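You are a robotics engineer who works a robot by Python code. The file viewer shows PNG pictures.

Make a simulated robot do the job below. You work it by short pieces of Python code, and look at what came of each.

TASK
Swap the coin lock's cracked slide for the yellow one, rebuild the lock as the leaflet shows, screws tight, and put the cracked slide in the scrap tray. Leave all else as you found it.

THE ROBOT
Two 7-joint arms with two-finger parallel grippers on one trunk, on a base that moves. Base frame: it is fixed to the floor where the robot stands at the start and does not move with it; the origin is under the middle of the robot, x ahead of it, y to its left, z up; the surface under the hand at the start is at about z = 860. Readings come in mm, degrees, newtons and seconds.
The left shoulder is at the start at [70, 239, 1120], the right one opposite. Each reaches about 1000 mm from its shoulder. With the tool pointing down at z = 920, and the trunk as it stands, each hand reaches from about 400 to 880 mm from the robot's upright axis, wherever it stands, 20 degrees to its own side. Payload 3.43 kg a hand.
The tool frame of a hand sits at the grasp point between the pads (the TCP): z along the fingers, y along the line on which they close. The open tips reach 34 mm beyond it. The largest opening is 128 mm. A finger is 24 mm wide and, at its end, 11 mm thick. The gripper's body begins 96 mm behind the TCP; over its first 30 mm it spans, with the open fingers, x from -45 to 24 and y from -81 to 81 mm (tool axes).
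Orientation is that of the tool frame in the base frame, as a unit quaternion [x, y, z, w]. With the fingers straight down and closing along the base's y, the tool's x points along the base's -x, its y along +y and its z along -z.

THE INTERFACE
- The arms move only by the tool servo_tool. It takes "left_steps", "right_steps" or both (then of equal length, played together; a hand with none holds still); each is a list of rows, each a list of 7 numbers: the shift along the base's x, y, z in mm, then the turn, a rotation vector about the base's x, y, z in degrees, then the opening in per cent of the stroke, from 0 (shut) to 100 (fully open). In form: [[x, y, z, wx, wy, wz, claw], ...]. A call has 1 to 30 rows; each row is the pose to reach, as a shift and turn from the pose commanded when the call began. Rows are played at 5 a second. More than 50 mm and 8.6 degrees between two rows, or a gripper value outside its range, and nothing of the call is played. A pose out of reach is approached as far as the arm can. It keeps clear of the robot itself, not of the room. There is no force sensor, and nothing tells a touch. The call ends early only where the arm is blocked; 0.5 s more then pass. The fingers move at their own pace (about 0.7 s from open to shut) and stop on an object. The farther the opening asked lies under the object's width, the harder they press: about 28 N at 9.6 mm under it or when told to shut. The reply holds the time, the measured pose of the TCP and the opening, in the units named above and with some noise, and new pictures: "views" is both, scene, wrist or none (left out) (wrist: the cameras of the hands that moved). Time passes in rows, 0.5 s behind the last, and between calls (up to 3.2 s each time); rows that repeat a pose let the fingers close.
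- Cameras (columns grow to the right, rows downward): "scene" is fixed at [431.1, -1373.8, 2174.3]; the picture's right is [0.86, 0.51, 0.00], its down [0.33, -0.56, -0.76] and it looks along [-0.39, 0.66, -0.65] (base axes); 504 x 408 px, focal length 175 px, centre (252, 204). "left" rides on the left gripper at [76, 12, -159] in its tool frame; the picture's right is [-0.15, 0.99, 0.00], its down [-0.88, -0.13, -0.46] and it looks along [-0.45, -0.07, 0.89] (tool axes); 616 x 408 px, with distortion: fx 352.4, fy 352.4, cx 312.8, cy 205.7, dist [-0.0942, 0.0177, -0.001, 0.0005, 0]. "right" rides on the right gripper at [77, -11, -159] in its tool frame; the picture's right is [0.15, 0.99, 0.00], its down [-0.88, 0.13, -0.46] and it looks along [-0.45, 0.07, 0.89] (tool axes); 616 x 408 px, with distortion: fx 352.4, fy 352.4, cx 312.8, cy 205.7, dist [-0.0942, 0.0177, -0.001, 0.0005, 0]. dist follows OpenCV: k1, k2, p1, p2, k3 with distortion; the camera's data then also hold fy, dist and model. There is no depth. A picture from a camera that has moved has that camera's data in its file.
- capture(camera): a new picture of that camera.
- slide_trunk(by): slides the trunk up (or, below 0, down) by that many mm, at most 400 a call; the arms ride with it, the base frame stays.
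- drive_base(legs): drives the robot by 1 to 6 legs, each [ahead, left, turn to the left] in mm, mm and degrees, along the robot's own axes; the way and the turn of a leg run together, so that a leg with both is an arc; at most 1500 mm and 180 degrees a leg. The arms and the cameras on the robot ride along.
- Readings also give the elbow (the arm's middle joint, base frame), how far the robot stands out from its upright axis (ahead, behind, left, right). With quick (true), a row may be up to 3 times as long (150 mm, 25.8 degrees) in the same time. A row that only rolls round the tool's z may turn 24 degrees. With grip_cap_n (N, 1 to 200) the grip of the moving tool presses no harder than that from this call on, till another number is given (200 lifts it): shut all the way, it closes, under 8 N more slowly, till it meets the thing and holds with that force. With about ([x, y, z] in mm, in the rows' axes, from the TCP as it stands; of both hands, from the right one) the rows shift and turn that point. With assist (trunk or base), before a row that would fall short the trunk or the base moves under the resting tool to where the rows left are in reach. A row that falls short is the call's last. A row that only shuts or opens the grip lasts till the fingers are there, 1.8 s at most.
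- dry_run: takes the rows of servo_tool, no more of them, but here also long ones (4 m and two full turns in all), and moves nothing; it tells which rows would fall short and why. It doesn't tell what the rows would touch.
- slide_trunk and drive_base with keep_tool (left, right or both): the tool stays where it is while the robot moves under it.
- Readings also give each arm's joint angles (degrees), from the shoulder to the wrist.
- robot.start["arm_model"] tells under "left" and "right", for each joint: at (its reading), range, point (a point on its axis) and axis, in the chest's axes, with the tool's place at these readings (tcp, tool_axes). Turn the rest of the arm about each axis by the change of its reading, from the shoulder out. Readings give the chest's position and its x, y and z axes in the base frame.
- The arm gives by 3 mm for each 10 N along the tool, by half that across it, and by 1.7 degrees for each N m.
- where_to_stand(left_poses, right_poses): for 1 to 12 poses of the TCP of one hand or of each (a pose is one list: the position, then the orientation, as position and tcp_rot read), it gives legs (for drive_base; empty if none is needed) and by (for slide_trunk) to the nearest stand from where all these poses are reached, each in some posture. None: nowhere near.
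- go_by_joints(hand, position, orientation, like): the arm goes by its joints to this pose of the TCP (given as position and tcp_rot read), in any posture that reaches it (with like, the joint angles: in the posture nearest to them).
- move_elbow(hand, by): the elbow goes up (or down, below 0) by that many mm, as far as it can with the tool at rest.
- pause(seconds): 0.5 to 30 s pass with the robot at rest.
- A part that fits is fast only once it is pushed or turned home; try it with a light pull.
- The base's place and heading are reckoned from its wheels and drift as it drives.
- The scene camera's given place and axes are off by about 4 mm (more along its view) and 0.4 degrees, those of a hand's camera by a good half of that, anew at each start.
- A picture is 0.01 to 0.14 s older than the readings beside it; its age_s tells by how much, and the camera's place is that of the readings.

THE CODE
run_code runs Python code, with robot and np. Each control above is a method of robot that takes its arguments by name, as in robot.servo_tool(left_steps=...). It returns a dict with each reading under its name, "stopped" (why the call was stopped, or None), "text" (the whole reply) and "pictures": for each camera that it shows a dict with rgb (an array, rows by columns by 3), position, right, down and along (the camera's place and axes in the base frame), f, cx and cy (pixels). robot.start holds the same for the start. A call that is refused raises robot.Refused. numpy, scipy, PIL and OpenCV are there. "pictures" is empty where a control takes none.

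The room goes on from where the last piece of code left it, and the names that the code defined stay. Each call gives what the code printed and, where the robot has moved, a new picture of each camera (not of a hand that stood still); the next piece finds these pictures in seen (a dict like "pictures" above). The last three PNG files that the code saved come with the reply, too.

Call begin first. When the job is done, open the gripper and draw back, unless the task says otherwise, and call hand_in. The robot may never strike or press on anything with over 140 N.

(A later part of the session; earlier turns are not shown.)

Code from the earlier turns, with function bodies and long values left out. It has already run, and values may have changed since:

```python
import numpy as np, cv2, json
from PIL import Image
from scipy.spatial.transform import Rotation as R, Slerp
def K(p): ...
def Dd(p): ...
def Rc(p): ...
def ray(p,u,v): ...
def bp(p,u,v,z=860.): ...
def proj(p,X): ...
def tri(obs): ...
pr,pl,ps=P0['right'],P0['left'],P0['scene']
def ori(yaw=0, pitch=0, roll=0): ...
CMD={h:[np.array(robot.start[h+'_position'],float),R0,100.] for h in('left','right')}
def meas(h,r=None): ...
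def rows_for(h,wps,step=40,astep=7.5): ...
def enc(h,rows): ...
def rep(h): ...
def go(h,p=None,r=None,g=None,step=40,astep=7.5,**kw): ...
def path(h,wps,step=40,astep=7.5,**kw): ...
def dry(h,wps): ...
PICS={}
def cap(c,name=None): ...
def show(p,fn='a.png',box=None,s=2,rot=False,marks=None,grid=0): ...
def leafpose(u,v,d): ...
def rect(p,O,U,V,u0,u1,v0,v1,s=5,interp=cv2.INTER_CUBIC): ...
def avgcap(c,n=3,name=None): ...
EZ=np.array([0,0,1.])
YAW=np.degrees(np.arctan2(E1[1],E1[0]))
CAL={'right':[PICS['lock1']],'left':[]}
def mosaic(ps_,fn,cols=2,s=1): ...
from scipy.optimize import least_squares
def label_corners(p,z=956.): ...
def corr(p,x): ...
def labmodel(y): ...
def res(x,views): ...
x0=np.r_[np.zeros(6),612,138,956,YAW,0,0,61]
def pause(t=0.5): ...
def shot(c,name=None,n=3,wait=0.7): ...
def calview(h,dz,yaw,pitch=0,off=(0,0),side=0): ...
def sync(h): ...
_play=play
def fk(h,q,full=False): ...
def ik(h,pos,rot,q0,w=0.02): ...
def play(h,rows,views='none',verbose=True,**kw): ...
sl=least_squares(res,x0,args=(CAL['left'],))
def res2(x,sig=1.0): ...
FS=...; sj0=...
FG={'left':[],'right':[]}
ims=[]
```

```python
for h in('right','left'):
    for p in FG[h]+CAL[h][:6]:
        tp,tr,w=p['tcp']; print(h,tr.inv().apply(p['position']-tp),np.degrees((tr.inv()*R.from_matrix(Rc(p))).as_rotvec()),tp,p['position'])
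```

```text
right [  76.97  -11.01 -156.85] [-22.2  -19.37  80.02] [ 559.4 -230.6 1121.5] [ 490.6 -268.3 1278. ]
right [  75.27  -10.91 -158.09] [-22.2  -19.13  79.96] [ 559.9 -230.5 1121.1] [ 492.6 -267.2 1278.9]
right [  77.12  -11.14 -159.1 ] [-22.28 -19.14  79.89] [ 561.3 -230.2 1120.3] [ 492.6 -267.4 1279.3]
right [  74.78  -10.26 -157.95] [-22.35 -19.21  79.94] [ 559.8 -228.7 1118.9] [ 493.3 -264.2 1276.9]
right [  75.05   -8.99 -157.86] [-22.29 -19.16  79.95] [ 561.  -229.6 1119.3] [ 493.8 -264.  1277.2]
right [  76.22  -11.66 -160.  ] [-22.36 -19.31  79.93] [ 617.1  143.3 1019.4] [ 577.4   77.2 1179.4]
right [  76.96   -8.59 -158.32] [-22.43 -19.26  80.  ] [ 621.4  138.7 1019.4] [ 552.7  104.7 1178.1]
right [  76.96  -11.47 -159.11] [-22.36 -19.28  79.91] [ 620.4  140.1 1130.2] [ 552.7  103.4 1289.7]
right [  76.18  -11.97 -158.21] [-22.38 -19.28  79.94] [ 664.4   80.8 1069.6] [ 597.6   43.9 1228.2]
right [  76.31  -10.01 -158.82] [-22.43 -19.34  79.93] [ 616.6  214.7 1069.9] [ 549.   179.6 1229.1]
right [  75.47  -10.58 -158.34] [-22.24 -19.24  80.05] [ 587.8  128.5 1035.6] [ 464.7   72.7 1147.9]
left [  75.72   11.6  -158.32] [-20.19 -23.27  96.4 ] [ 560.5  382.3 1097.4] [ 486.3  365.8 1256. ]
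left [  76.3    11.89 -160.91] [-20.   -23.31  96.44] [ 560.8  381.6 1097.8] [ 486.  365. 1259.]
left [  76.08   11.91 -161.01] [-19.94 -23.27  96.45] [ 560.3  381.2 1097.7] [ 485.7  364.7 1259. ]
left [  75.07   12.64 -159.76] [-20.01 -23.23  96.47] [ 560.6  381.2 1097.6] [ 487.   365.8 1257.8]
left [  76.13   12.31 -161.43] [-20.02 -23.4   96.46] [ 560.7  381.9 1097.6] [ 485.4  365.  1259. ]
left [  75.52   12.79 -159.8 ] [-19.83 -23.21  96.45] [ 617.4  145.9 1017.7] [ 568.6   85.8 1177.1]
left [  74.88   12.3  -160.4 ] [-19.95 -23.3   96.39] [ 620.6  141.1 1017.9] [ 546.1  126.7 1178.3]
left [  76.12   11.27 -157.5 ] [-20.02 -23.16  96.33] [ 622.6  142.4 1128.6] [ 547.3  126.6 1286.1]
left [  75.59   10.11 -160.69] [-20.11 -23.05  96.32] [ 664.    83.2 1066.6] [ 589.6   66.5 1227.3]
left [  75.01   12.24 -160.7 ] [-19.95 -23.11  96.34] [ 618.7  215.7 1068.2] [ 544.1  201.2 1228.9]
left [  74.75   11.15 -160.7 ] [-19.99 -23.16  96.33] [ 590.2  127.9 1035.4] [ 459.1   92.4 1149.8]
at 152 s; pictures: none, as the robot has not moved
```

```python
def shift(a,b,box):
    x0,y0,x1,y1=box; A=cv2.cvtColor(a['rgb'],cv2.COLOR_RGB2GRAY).astype(np.float32); B=cv2.cvtColor(b['rgb'],cv2.COLOR_RGB2GRAY).astype(np.float32)
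    W=np.array([[1,0,x0],[0,1,y0]],np.float32)
    cc,W=cv2.findTransformECC(A[y0:y1,x0:x1],B,W,cv2.MOTION_TRANSLATION,(3,100,1e-6),None,3); return W[:,2]-[x0,y0]
for p in FG['right']: print(shift(FG['right'][0],p,(440,105,540,185)),p['J'],proj(p,[502,-9,865]))
for p in FG['left']: print(shift(FG['left'][0],p,(190,35,300,135)),p['J'],proj(p,[560,300,920]))
print(CMD['right'][0],CMD['left'][0])
```

```text
[ 0. -0.] [117.1, 42.2, -91.2, 101.5, -67.0, 102.1, -139.0] [[490.99 149.94]]
[0.32 0.11] [117.0, 42.1, -91.2, 101.3, -67.0, 102.2, -139.1] [[490.53 149.34]]
[0.4 0. ] [117.0, 42.0, -91.2, 101.2, -67.0, 102.3, -139.1] [[490.64 150.04]]
[0.11 0.64] [116.9, 42.0, -91.2, 101.3, -67.0, 102.2, -139.0] [[489.77 148.89]]
[0.19 0.56] [116.9, 42.0, -91.2, 101.1, -66.9, 102.3, -139.1] [[489.76 148.85]]
[-0.  0.] [126.1, 56.0, -107.5, 99.2, 111.1, -100.0, 62.2] [[224.49  98.96]]
[ 0.14 -0.31] [126.0, 55.9, -107.5, 99.0, 111.2, -100.0, 62.1] [[226.87  99.28]]
[0.58 0.56] [126.0, 55.9, -107.5, 99.1, 111.2, -100.0, 62.2] [[227.3  100.06]]
[0.63 0.37] [126.0, 55.9, -107.5, 99.0, 111.3, -100.0, 62.1] [[225.55  99.39]]
[-0.31 -0.72] [126.1, 56.0, -107.4, 99.3, 110.9, -100.0, 62.3] [[225.48  98.03]]
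[ 560. -230. 1120.] [ 560.  380. 1100.]
at 152 s; pictures: none, as the robot has not moved
```

```python
def crop(p,c,r=20,s=10,marks=None,gain=1.0,tick=5,rv=None):
    im=p['rgb'] if isinstance(p,dict) else p; rv=rv or r
    x0,y0=int(round(c[0]))-r,int(round(c[1]))-rv
    M=np.array([[1/s,0,x0-.5+.5/s],[0,1/s,y0-.5+.5/s]])
    o=cv2.warpAffine(im,M,(2*r*s,2*rv*s),flags=cv2.INTER_CUBIC|cv2.WARP_INVERSE_MAP)
    if gain!=1: o=(255*(o/255.)**(1/gain)).astype(np.uint8)
    f=lambda u,v:(int(round((u-x0+.5)*s-.5)),int(round((v-y0+.5)*s-.5)))
    if marks is not None:
        for u,v in np.atleast_2d(marks): cv2.drawMarker(o,f(u,v),(0,255,0),0,13,1)
    for u in range((x0//tick+1)*tick,x0+2*r,tick):
        x=f(u,0)[0]; cv2.line(o,(x,0),(x,6),(0,255,255),1)
        if u%(2*tick)==0: cv2.putText(o,str(u),(x-12,18),0,0.4,(0,255,255),1)
    for v in range((y0//tick+1)*tick,y0+2*rv,tick):
        y=f(0,v)[1]; cv2.line(o,(0,y),(6,y),(0,255,255),1)
        if v%(2*tick)==0: cv2.putText(o,str(v),(8,y+4),0,0.4,(0,255,255),1)
    return o
FC={'right':[[(204.5,140.3),(204.4,178),(427.3,172.2),(416.8,206.3)],[(250.3,146.2),(247.8,183),(385,165.7),(376.5,200.5)],[(283.7,151),None,(353,161.2),(346,197.5)]],
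    'left':[[(203.8,173),(214,207),(422,142.5),(422.3,178)],[(245.8,166.8),(254.2,201.5),(378.3,148.3),(379.5,184)],[(277.3,162.6),(284.3,197.5),(345.3,152.8),None]]}
for h,fn in(('right','a.png'),('left','b.png')):
    ims=[]
    for i in range(3):
        for k in(0,2):
            m=[x for x in FC[h][i][k:k+2] if x]; c=np.array(FC[h][i][k])+[0,18]
            ims.append(crop(FG[h][i],c,20,10,m,1.5,rv=28))
    mosaic(ims,fn,3)
BS={'right':[(79.5,292.5),(195.5,309),(470,338),(566,344)],'left':[(83.5,340),(176,333),(435.5,306),(545,291)]}
mosaic([crop(FG[h][4],c,18,9,[c],1.8) for h in BS for c in BS[h]],'c.png',4)
```

```text
at 152 s; pictures: a.png, b.png, c.png
```

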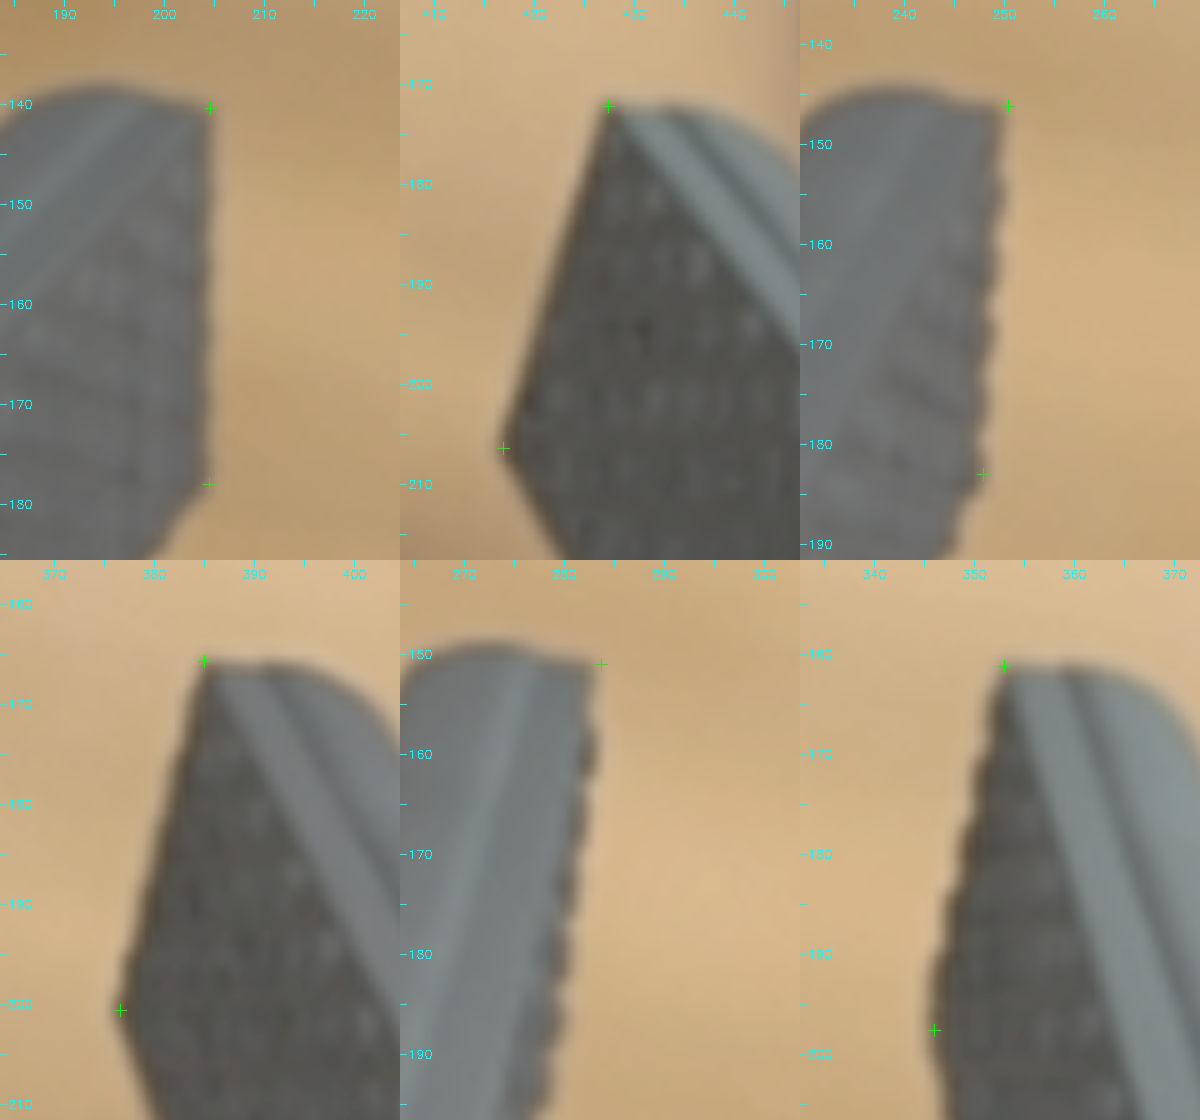

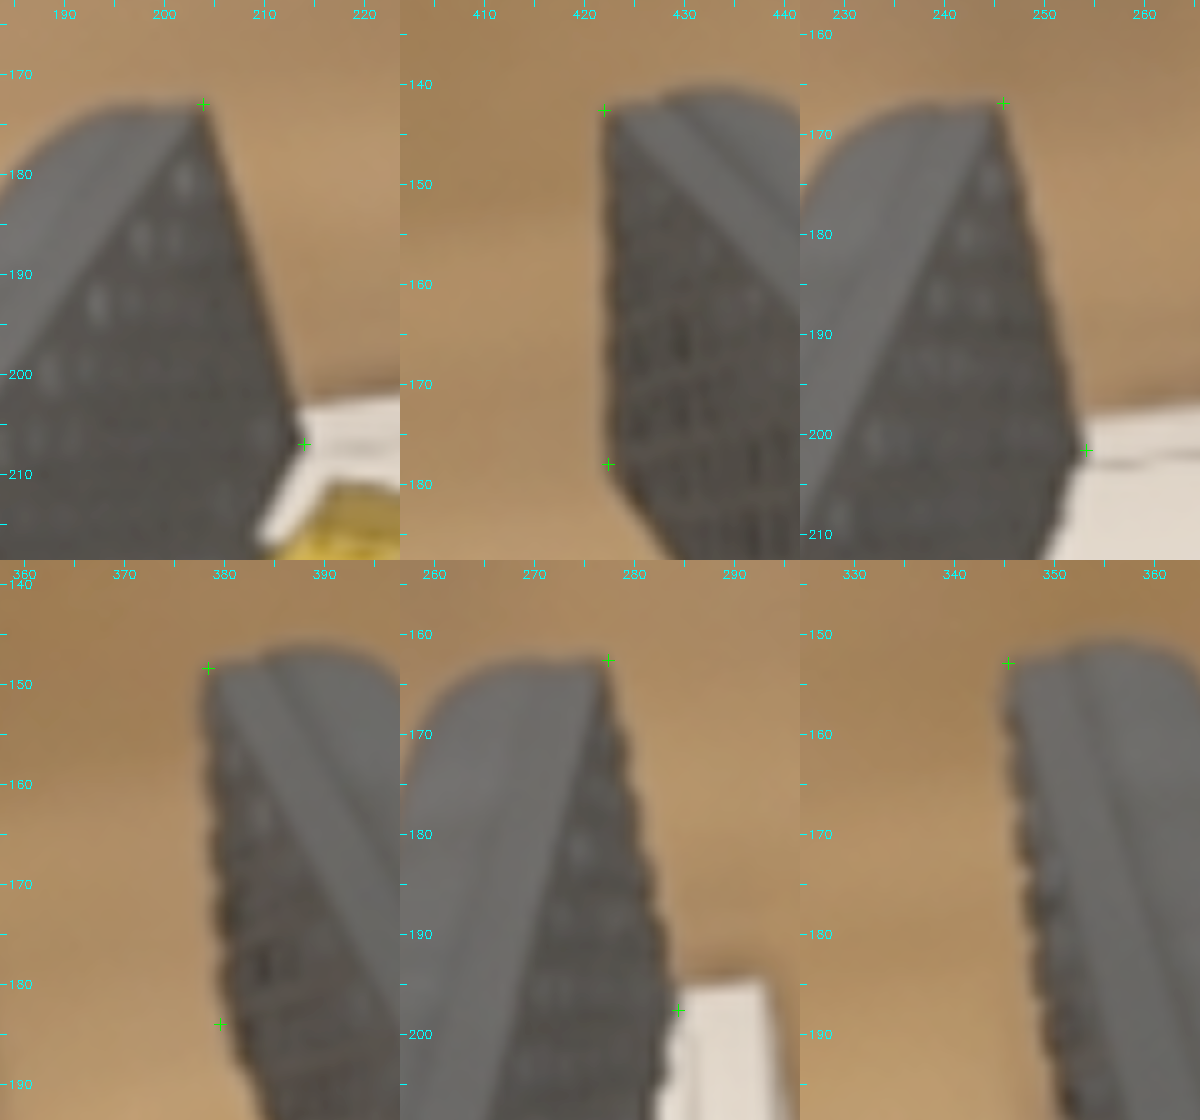

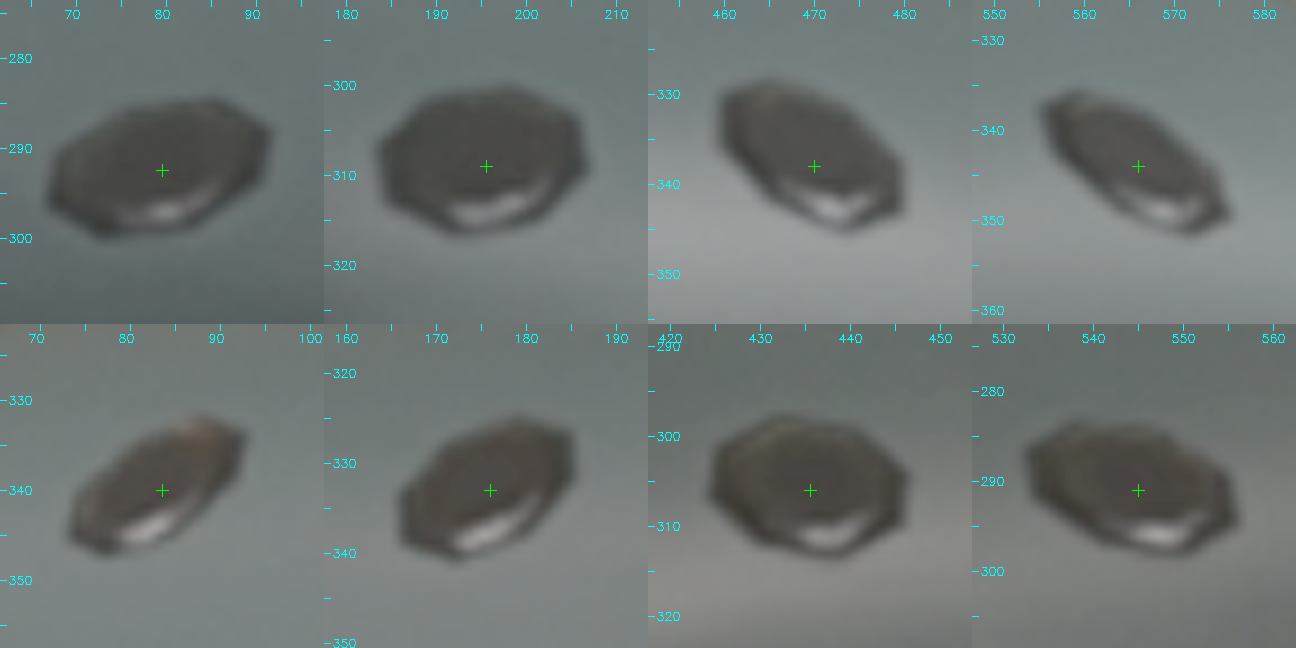

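```python
BS={'right':[(79.1,292.2),(195,308.4),(469.7,337),(565.7,343.7)],'left':[(83,339.6),(175.6,332.8),(435.3,305.6),(544.4,290.8)]}
NOM={}
for h in('right','left'):
    ps_=FG[h]+CAL[h]
    NOM[h]=(np.mean([p['tcp'][1].inv().apply(p['position']-p['tcp'][0]) for p in ps_],0),R.concatenate([p['tcp'][1].inv()*R.from_matrix(Rc(p)) for p in ps_]).mean())
    print(h,NOM[h][0],NOM[h][1].as_matrix().T.ravel(), np.std([p['tcp'][1].inv().apply(p['position']-p['tcp'][0]) for p in ps_],0))
def fused(h,p):
    t,r=NOM[h]; r2=R.from_matrix(Rc(p))*r.inv(); rr=R.concatenate([r2,p['tcp'][1]]).mean()
    return .6*p['tcp'][0]+.4*(p['position']-rr.apply(t)),rr
KK=K(CAL['left'][0]); DD=Dd(CAL['left'][0])
def pcam(c):
    c=np.atleast_2d(c); x=c[:,0]/c[:,2]; y=c[:,1]/c[:,2]; k1,k2,p1,p2,k3=DD; r2=x*x+y*y; f=1+k1*r2+k2*r2*r2
    return np.c_[352.4*(x*f+2*p1*x*y+p2*(r2+2*x*x))+312.8,352.4*(y*f+p1*(r2+2*y*y)+2*p2*x*y)+205.7]
def mount(h,x):
    t,r=NOM[h]; return t+r.apply(x[:3]), r*R.from_rotvec(np.radians(x[3:6]))
FUS={h:[fused(h,p) for p in CAL[h]] for h in CAL}
def res3(x,parts=False):
    X=labmodel(x[12:19]); xh,zt,dy=x[19:22]; b=x[22:28]; out=[];k=28; dbg=[]
    for h,xx in(('right',x[:6]),('left',x[6:12])):
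        mt,mr=mount(h,xx)
        for p,(tp,tr) in zip(CAL[h],FUS[h]):
            d=x[k:k+6];k+=6
            T=(R.from_rotvec(np.radians(d[3:]))*tr).inv().apply(X-tp-d[:3])
            out+= [(pcam(mr.inv().apply(T-mt))-p['lab']).ravel()/.2,d[:3]/.7,d[3:]/.12]
        for i in range(3):
            w=FG[h][i]['tcp'][2]/2+dy
            for uv,T in zip(FC[h][i],[(xh,-w,zt),(-xh,-w,zt),(xh,w,zt),(-xh,w,zt)]):
                if uv: e=(pcam(mr.inv().apply(np.array(T)-mt))[0]-uv); out.append(e/(.4 if T[0]>0 else 1.)); dbg.append(e)
        for uv,T in zip(BS[h],[(b[0],-b[1],b[2]),(b[3],-b[4],b[5]),(b[3],b[4],b[5]),(b[0],b[1],b[2])]):
            e=(pcam(mr.inv().apply(np.array(T)-mt))[0]-uv); out.append(e/.4); dbg.append(e)
        out+=[xx[:3]/[2,2,4],xx[3:]/.25]
    out.append([(xh-12)/.5,(zt-34)/1.0,dy/1.])
    if parts: return np.array(dbg)
    return np.concatenate(out)
x3=np.r_[np.zeros(12),611,138,958,20.6,0,0,60.5,12,34,0,22,55,-92,22,30,-92,np.zeros(6*28)]
s3=least_squares(res3,x3); sd=np.sqrt(np.diag(np.linalg.inv(s3.jac.T@s3.jac)))
print(s3.cost*2,len(s3.fun)-len(x3)); print(s3.x[:28]); print(sd[:28]); print(res3(s3.x,True).T); print(s3.x[28:].reshape(-1,6))
```

```text
right [  76.24  -10.9  -158.94] [ 0.15  0.99 -0.   -0.88  0.13 -0.46 -0.45  0.07  0.89] [0.7  1.07 1.04]
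left [  76.2    11.73 -159.74] [-0.15  0.99 -0.   -0.88 -0.13 -0.46 -0.45 -0.07  0.89] [1.17 1.14 1.16]
80.27319254065459 271
[  -2.37   -0.66    0.87    0.03    0.13   -0.01   -1.47   -1.93   -2.92   -0.15    0.14   -0.1   611.2   137.25  958.06   20.93    0.1     0.02   60.25
   11.48   33.05    0.64   22.55   53.51 -104.79   22.55   29.37 -104.79]
[0.24 0.43 0.74 0.08 0.07 0.05 0.2  0.43 0.74 0.08 0.06 0.05 0.16 0.15 0.57 0.05 0.09 0.09 0.16 0.1  0.65 0.12 0.62 0.57 0.91 0.7  0.36 0.96]
[[ 0.2  -0.28  0.06 -0.21 -0.38 -0.61  0.18 -0.3  -0.29  0.01 -0.54 -0.16  0.06  0.03 -0.02  0.53  0.54 -0.12 -0.09 -0.24 -0.18 -0.38  0.81 -0.25 -0.19 -0.06
  -0.02  0.03  0.09 -0.18]
 [ 0.05 -0.22 -0.25  0.12  0.28  0.54 -0.01  0.43  0.12 -0.2  -0.74  0.12  0.08 -0.13 -0.02 -0.17 -0.42  0.1   1.06  0.05 -0.2   0.14  0.57 -0.24 -0.21  0.08
   0.1   0.05 -0.   -0.2 ]]
[[-0.87 -0.01 -0.02 -0.01  0.04  0.01]
 [-1.11  0.04  0.14  0.01  0.02 -0.01]
 [ 0.42 -0.15 -0.03 -0.01 -0.03  0.01]
 [-0.41  1.24 -0.15  0.05  0.    0.01]
 [-0.51 -0.48 -0.32 -0.01  0.04  0.03]
 [-0.2  -0.16 -0.69  0.02  0.02 -0.02]
 [ 0.54 -0.25  0.34 -0.01 -0.02 -0.01]
 [ 0.45  0.13  0.29 -0.   -0.03 -0.  ]
 [ 0.    0.51 -0.63 -0.   -0.01  0.04]
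 [ 0.32 -0.11  0.05  0.01 -0.01 -0.05]
 [ 0.28 -0.2  -0.18 -0.03 -0.   -0.04]
 [ 0.99  0.35 -0.23  0.03 -0.08 -0.02]
 [ 0.3  -0.05 -0.47 -0.02 -0.01  0.  ]
 [ 0.03 -0.6  -0.02 -0.03  0.01 -0.07]
 [-0.24  0.12  0.66  0.01 -0.    0.  ]
 [ 0.18  0.03  0.19 -0.01  0.01  0.01]
 [-0.28 -0.36 -0.47 -0.03  0.03 -0.  ]
 [ 0.45 -0.22  0.35 -0.01 -0.01 -0.04]
 [-0.41 -0.15  0.41 -0.03  0.01 -0.  ]
 [-0.68  1.06  0.39  0.09  0.01  0.  ]
 [-0.07  0.28  0.36  0.01  0.01  0.  ]
 [-0.19  0.36 -0.04  0.01  0.02  0.08]
 [-0.44 -0.73  0.51 -0.01  0.    0.05]
 [ 0.61  0.14 -0.26  0.   -0.02  0.02]
 [-0.1   0.26  0.48 -0.   -0.   -0.07]
 [ 0.2  -0.18 -0.08 -0.01 -0.02 -0.01]
 [ 0.5  -0.42  0.19 -0.01 -0.   -0.01]
 [ 0.21 -0.46 -0.75 -0.01  0.01  0.03]]
at 152 s; pictures: none, as the robot has not moved
```

```python
MT={'right':mount('right',s3.x[:6]),'left':mount('left',s3.x[6:12])}; print({h:MT[h][0] for h in MT})
def setpose(h,p,tp,tr):
    q=dict(p); mt,mr=MT[h]; q['position']=tp+tr.apply(mt); q['right'],q['down'],q['along']=(tr*mr).as_matrix().T; q['tool']=(tp,tr); q['h']=h; return q
def fix(h,p):
    tp,tr=fused(h,p); return setpose(h,p,tp,tr)
CV={}
k=28
for h in('right','left'):
    CV[h]=[]
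    for p,(tp,tr) in zip(CAL[h],FUS[h]):
        d=s3.x[k:k+6];k+=6; CV[h].append(setpose(h,p,tp+d[:3],R.from_rotvec(np.radians(d[3:]))*tr))
YAW=20.93; LO2=np.array([611.2,137.25,0]); 
E1=np.array([np.cos(np.radians(YAW)),np.sin(np.radians(YAW)),0]); E2=np.array([-E1[1],E1[0],0])
def Wd(a,b,z): return LO2+a*E1+b*E2+z*EZ
def Lk(X): X=np.array(X,float); return np.stack([(X-LO2)@E1,(X-LO2)@E2,X[...,2]],-1)
def top(p,z,a0,a1,b0,b1,s=6,tick=5,marks=None,gain=1.):
    # view from above: a up, b to the left
    o=rect(p,Wd(0,0,z),-E2,E1,-b1,-b0,a0,a1,s)
    if gain!=1: o=(255*(o/255.)**(1/gain)).astype(np.uint8)
    o=np.ascontiguousarray(o)
    f=lambda a,b:(int(round((b1-b)*s)),int(round((a1-a)*s)))
    if tick:
        for b in range(int(np.ceil(b0/tick))*tick,int(b1)+1,tick):
            x=f(0,b)[0]; cv2.line(o,(x,0),(x,6),(0,255,255),1)
            if b%(2*tick)==0: cv2.putText(o,str(b),(x-10,18),0,0.4,(0,255,255),1)
        for a in range(int(np.ceil(a0/tick))*tick,int(a1)+1,tick):
            y=f(a,0)[1]; cv2.line(o,(0,y),(6,y),(0,255,255),1)
            if a%(2*tick)==0: cv2.putText(o,str(a),(8,y+4),0,0.4,(0,255,255),1)
    if marks is not None:
        for a,b in marks: cv2.drawMarker(o,f(a,b),(0,255,0),0,13,1)
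    return o
def save(o,fn='a.png'): Image.fromarray(np.ascontiguousarray(o)).save(fn)
mosaic([top(CV['right'][1],958,-100,70,-55,55,6),top(CV['right'][13],958,-100,70,-55,55,6)],'a.png')
SC=[(-45,30),(-45,-30),(47,0)]
mosaic([top(CV[h][i],961,a-8,a+8,b-8,b+8,14,2) for a,b in SC for h,i in(('right',1),('right',6),('right',10),('right',13),('left',1),('left',10))],'b.png',6)
```

```text
{'right': array([  76.08,  -13.27, -157.87]), 'left': array([  79.44,   10.72, -161.46])}
at 152 s; pictures: a.png, b.png
```

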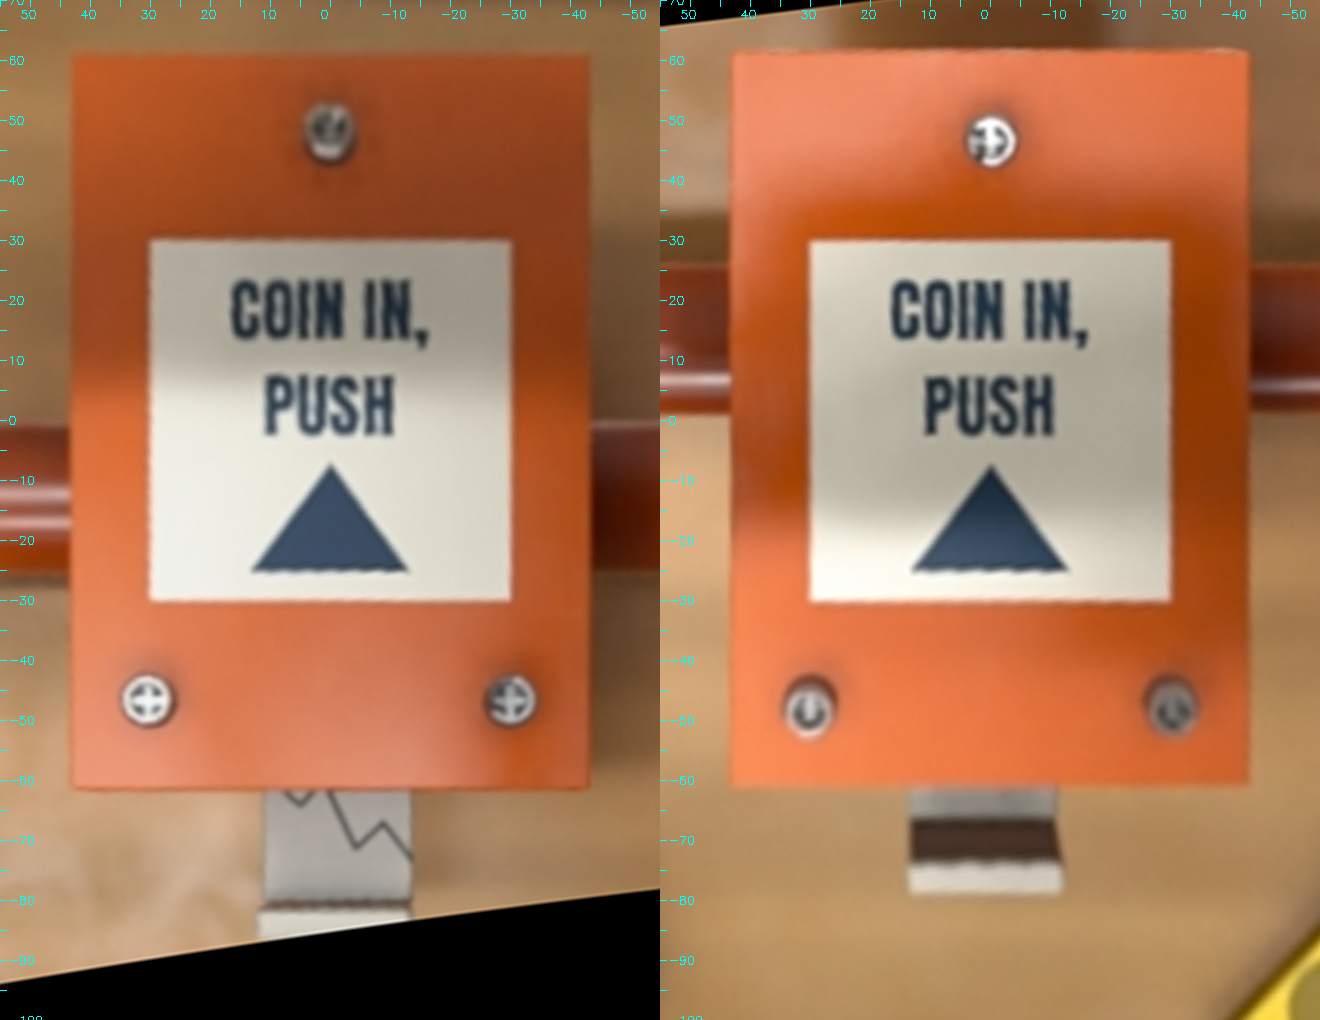

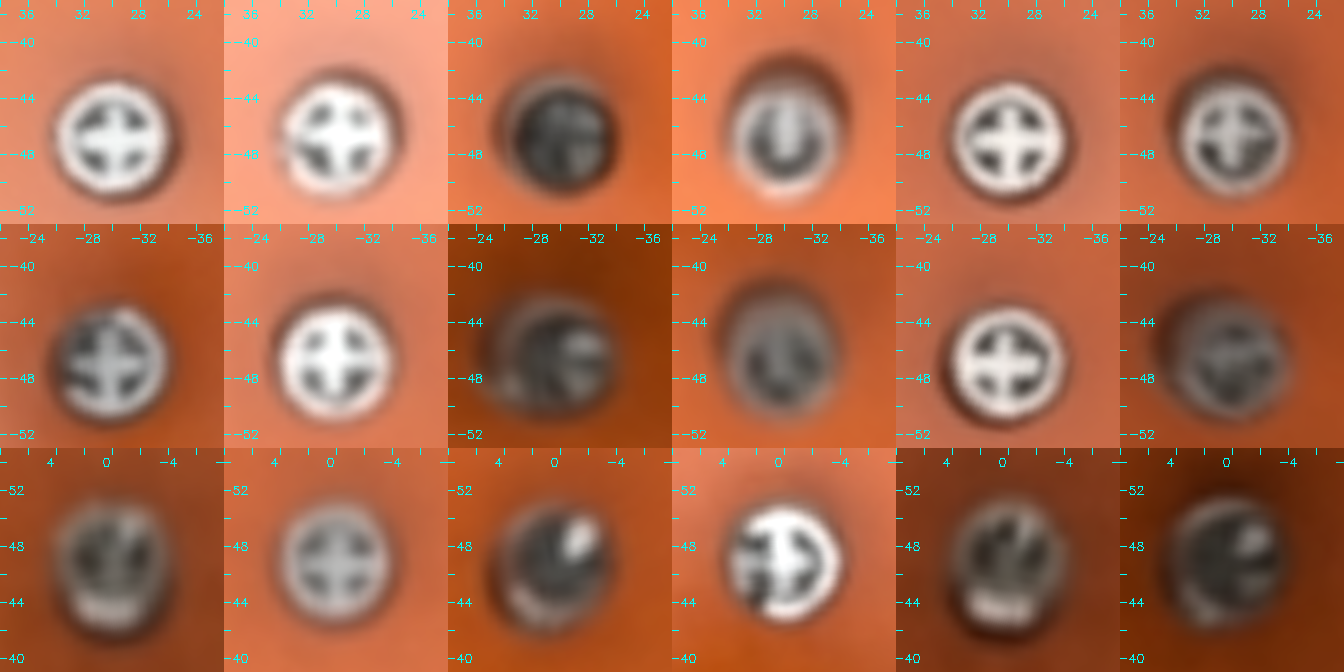

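```python
def look(h,name=None,wait=0.8,n=3):
    p=fix(h,shot(h,None,n,wait))
    if name: PICS[name]=p
    return p
print(Lk([640,448,865]),Lk([670,382,865]),Lk([806,409,1133]))
go('left',Wd(190,320,1010),ori(YAW),100)
p1=look('left','d1')
go('left',Wd(230,350,1000),ori(YAW,0)*R.from_euler('x',0,degrees=True),100,verbose=False)
go('left',Wd(230,340,1000),ori(YAW-60,0),100)
p2=look('left','d2')
mosaic([p1,p2],'a.png',1,2)
```

```text
[137.91 279.96 865.  ] [142.35 207.6  865.  ] [ 279.02  184.23 1133.  ]
left t 154.0 pos [ 672.1  508.  1007.9] err [-2.25  3.99 -2.1 ] rerr [ 0.05  0.36 -0.08] w 127.8 J [112.9, 52.6, -110.0, 69.2, 103.2, -93.7, 35.3]
   !! off by [-2.25  3.99 -2.1 ]
left t 158.0 pos [703.4 537.2 998.6] err [-1.17  0.22 -1.4 ] rerr [ 0.32 -0.48 -0.19] w 127.8 J [108.2, 49.4, -106.7, 57.6, 100.9, -93.4, -32.2]
at 159 s; pictures: scene, left, a.png
```

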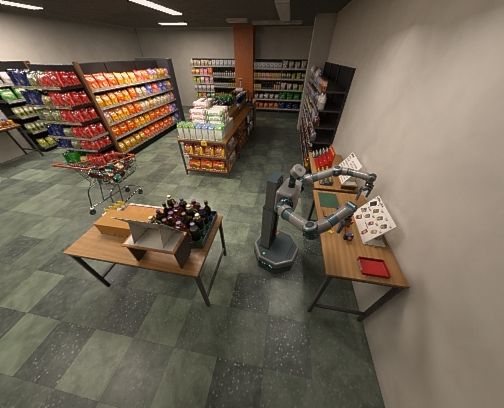

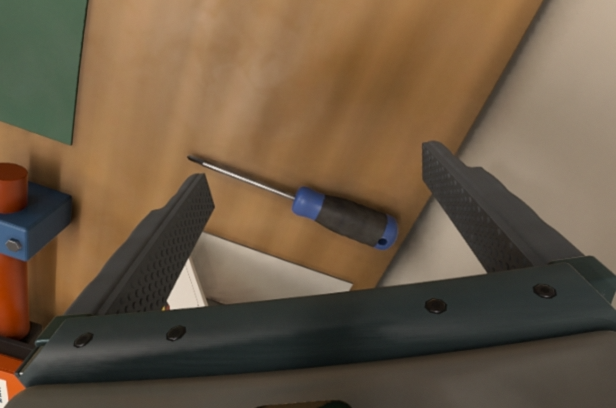

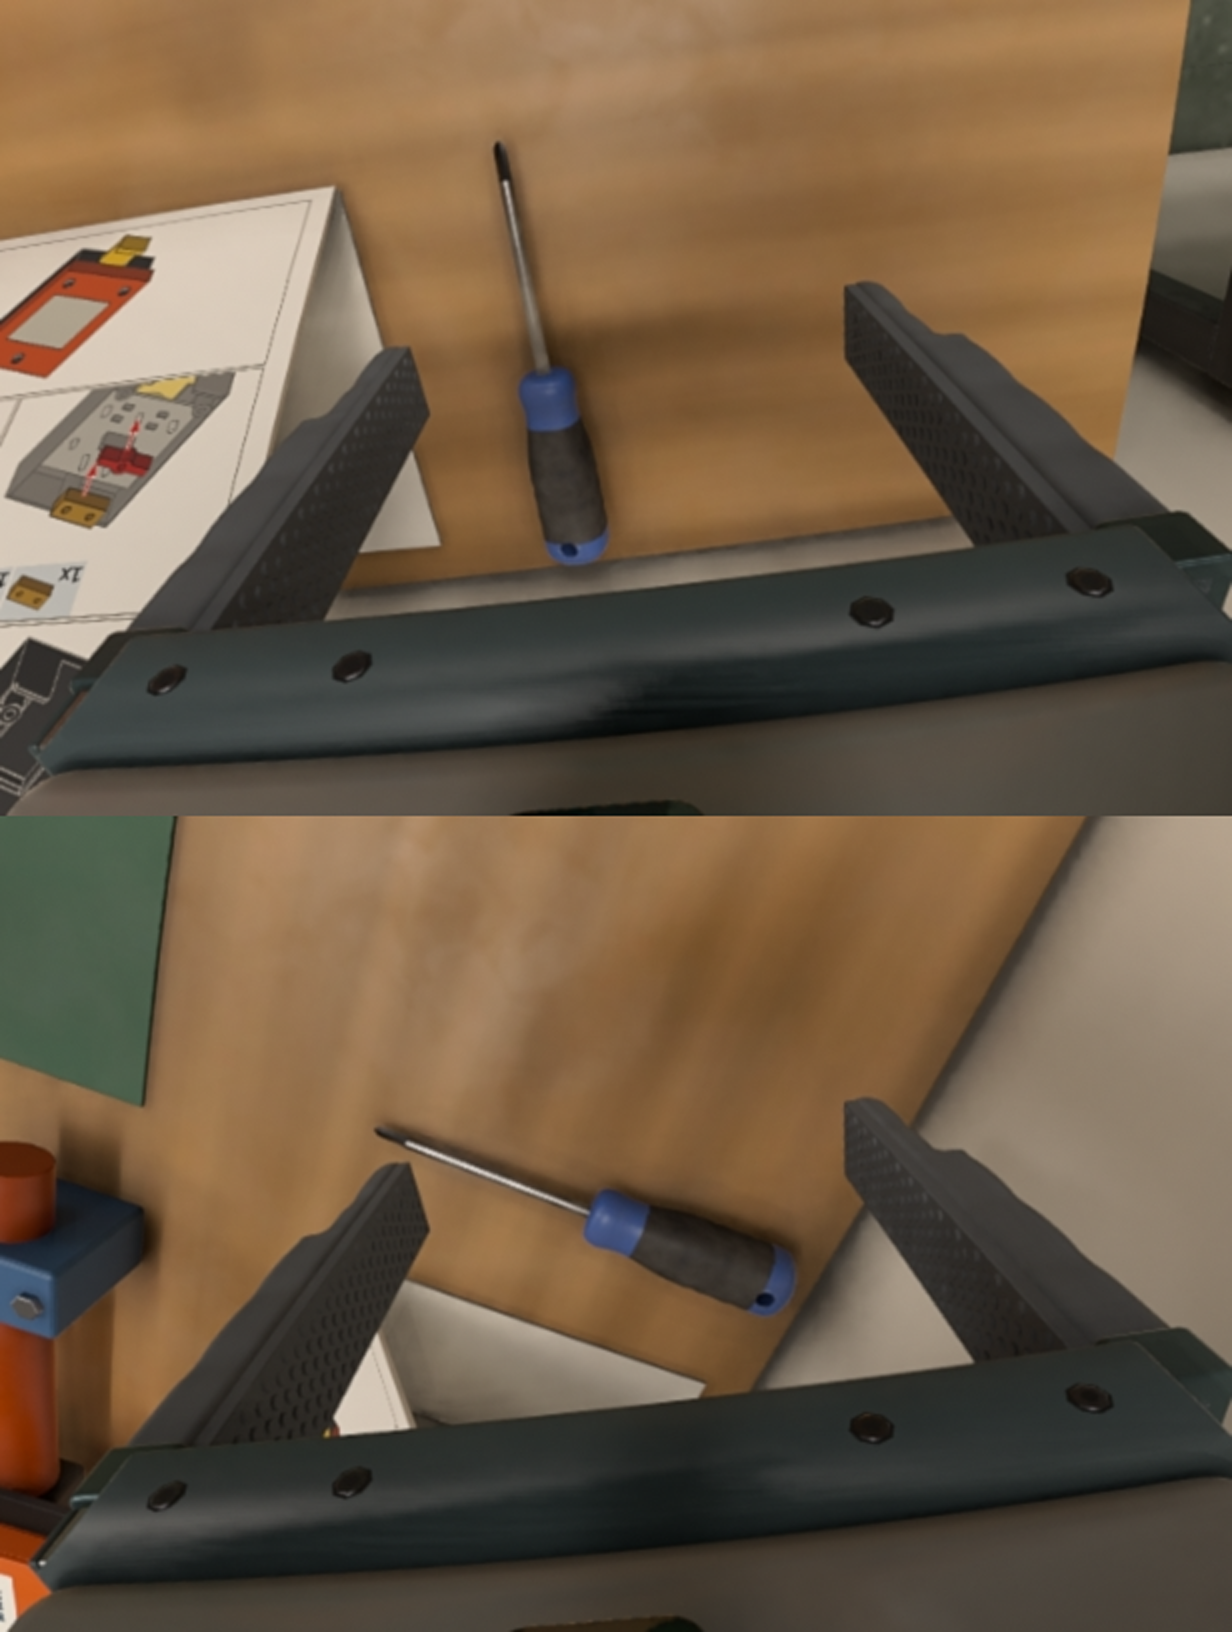

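```python
def T2(n,obs):
    X,e=tri(obs); print(n,Lk(X),e); return X
dt=T2('tip',[(p1,248.7,70.5),(p2,187,157)])
dc=T2('collar',[(p1,270.5,185),(p2,294,199)])
dh=T2('hole',[(p1,284.5,274.5),(p2,382.5,241.5)])
T2('stand rear',[(p1,220,272.5),(p2,352.5,284)])
T2('leaf bl',[(p1,167,93),(pl,281,208)])
mosaic([top(p1,875,120,360,190,330,4,10),top(p2,875,120,360,190,330,4,10)],'a.png')
```

```text
tip [134.65 279.1  865.29] [0.43, 0.43]
collar [236.87 277.42 869.82] [0.66, 0.66]
hole [324.62 276.1  891.16] [0.0, 0.0]
stand rear [332.65 201.02 863.67] [0.24, 0.24]
leaf bl [139.97 209.16 871.  ] [0.56, 0.56]
at 159 s; pictures: a.png
```

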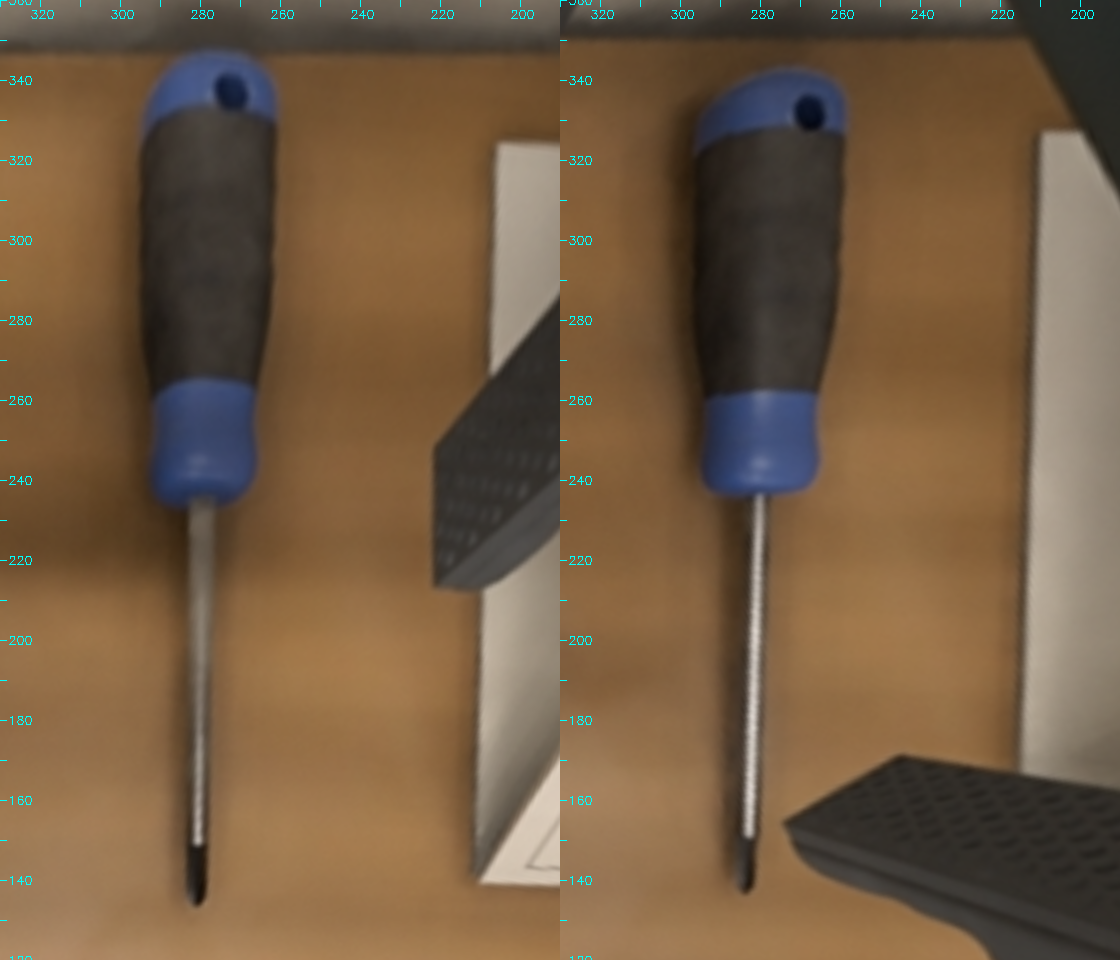

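```python
def pgo(h,p,r=None,g=None,n=1,**kw):
    # go, then correct by fused readings
    p=np.array(p,float); r=CMD[h][1] if r is None else r
    go(h,p,r,g,verbose=False,**kw)
    for i in range(n):
        q=look(h,n=1); tp,tr=q['tool']
        CMD[h][0]=tp; CMD[h][1]=tr
        go(h,p,r,verbose=False)
G=lambda mm: mm/1.28
rD=ori(YAW-0.8)*R.from_euler('x',10,degrees=True)
AX=Wd(254,277.8,873.3)
go('left',Wd(230,340,1000),ori(YAW),G(40),verbose=False)
pgo('left',AX-rD.apply([0,0,27+45]),rD,G(40))
p=look('left','d3'); print(Lk(p['tool'][0]),Lk(CMD['left'][0]))
save(crop(p,(310,150),150,4,proj(p,[Wd(134.7,279.2,865.3),Wd(236,277.8,872),AX,Wd(324.6,276.1,891.2)]),tick=10,rv=130))
```

```text
[253.81 290.1  942.89] [254.17 290.3  944.21]
at 164 s; pictures: scene, left, a.png
```

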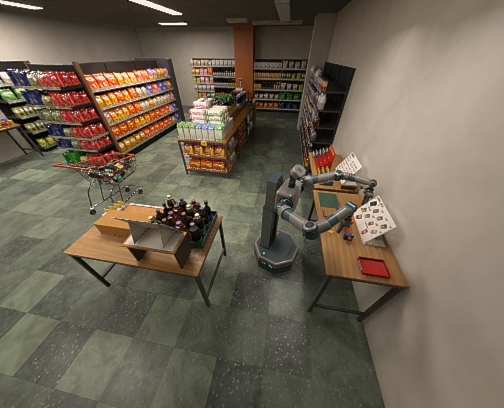

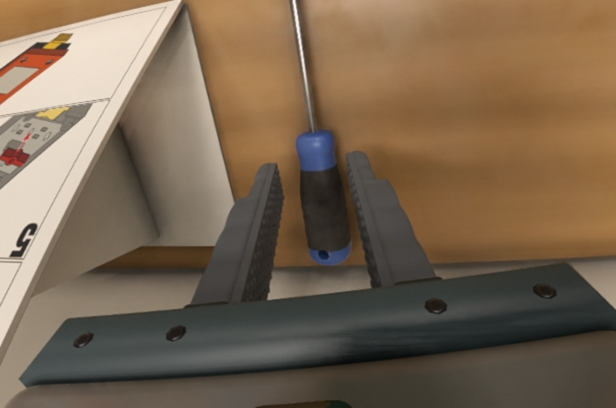

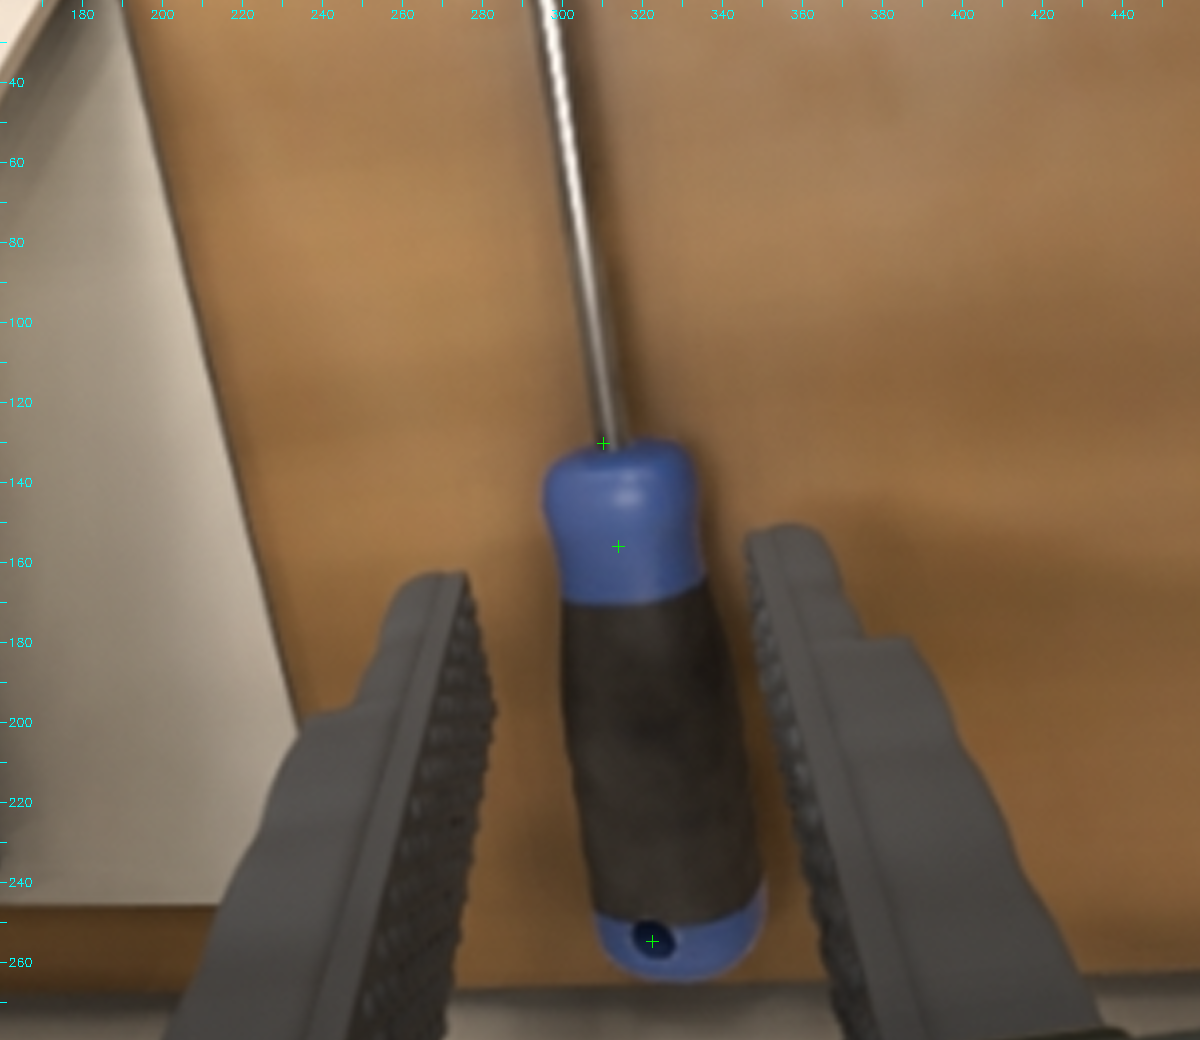

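```python
def plane(p,uv1,uv2):
    o,d1=ray(p,*uv1); _,d2=ray(p,*uv2); n=np.cross(d1,d2); return o,n/np.linalg.norm(n)
pls=[plane(p1,(250,76),(270.5,185)),plane(p2,(191,158.3),(294,199)),plane(p,(297,30),(312.7,130))]
for a in(140,236,254):
    A=np.array([[n@E2,n@EZ] for o,n in pls]); b=np.array([n@(o-Wd(a,0,0)) for o,n in pls]); x=np.linalg.lstsq(A,b,rcond=None)[0]; print(a,x,A@x-b)
AX=Wd(256,278.6,873.5)
go('left',AX-rD.apply([0,0,27]),rD,step=12)
p=look('left','d4'); print(Lk(p['tool'][0]),Lk(CMD['left'][0]))
save(crop(p,(310,150),150,4,proj(p,[AX]),tick=10,rv=130))
```

```text
140 [279.3  866.53] [ 0.42  0.08 -0.5 ]
236 [279.35 874.71] [-0.57 -0.11  0.68]
254 [279.36 876.24] [-0.76 -0.15  0.9 ]
left t 165.4 pos [747.  492.5 899.1] err [-2.17 -0.82 -0.99] rerr [-0.42  0.3  -0.05] w 39.6 J [96.8, 45.6, -103.7, 50.5, 108.8, -82.3, 23.2]
[253.27 282.93 898.75] [256.07 283.29 900.09]
at 166 s; pictures: scene, left, a.png
```

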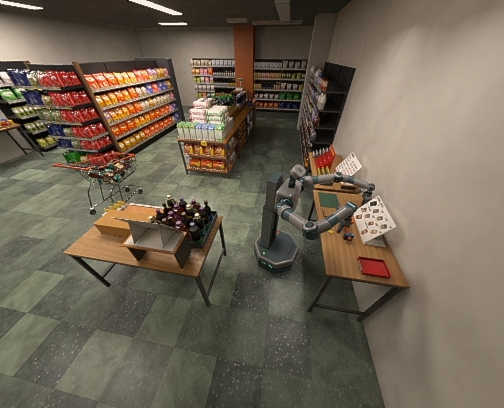

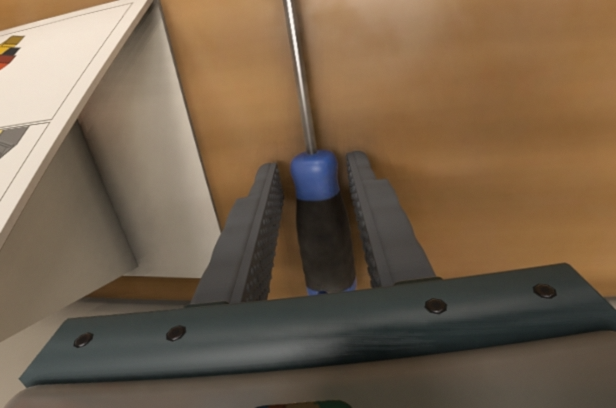

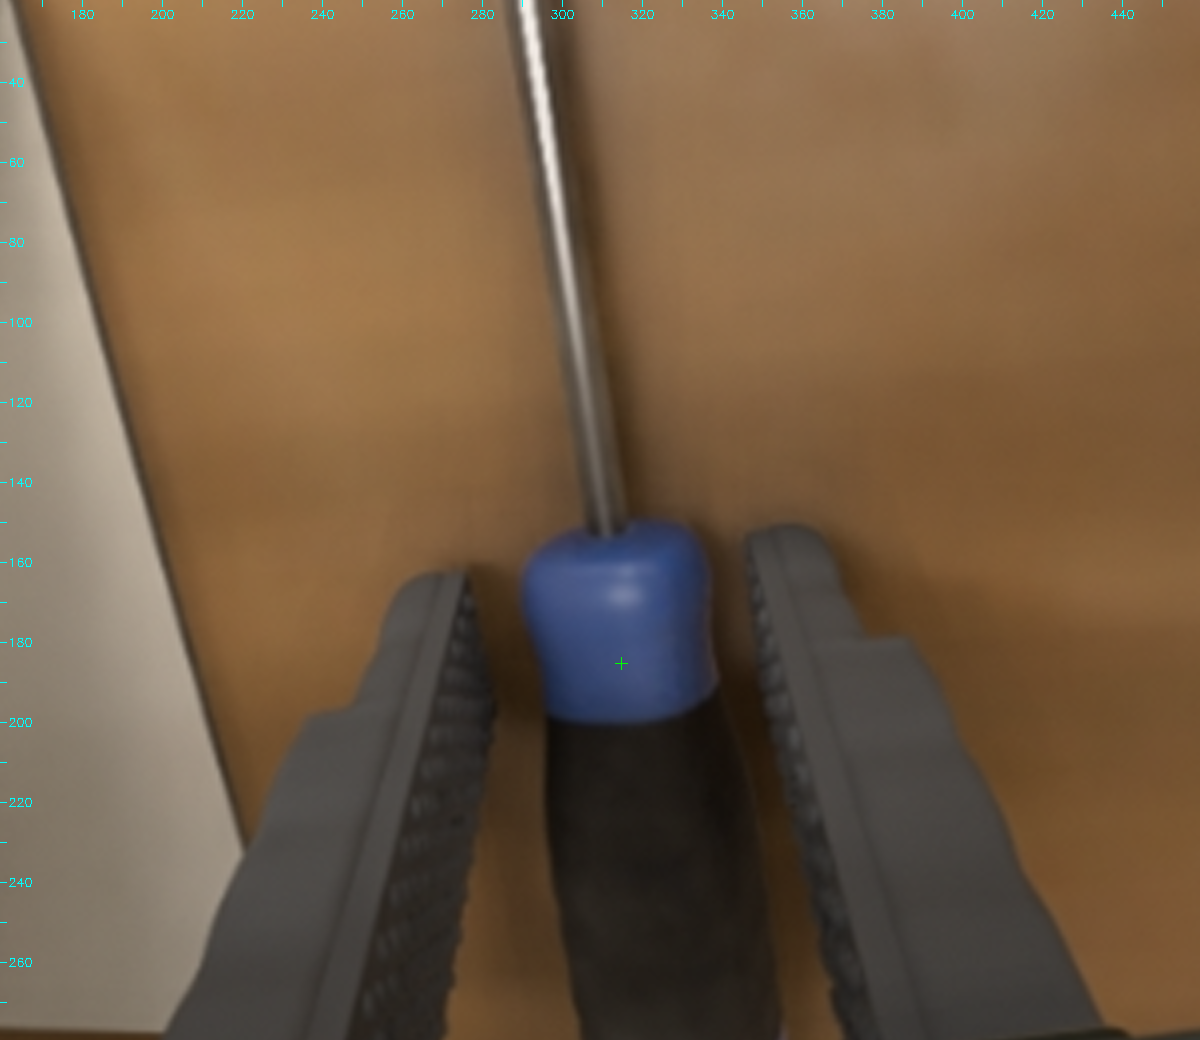

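```python
DRV_PICK=(p['tool'][0].copy(),p['tool'][1]); DRV_CMD=(CMD['left'][0].copy(),CMD['left'][1])
go('left',g=0); pa=look('left','d5'); print(meas('left')[2])
go('left',CMD['left'][0]-rD.apply([0,0,40]),step=10)
pb=look('left','d6'); print(meas('left')[2])
mosaic([crop(q,(315,150),75,4,tick=10,rv=150) for q in(pa,pb)],'a.png')
```

```text
left t 166.7 pos [747.3 492.5 898.7] err [-1.87 -0.82 -1.39] rerr [-0.44  0.41 -0.06] w 27.3 J [96.7, 45.4, -103.7, 50.2, 108.8, -82.4, 23.0]
26.9
left t 168.8 pos [746.1 497.7 938.1] err [-0.68 -2.14 -1.38] rerr [-0.31  0.32 -0.05] w 26.9 J [99.8, 45.5, -103.8, 49.4, 109.1, -85.5, 22.6]
26.9
at 170 s; pictures: scene, left, a.png
```

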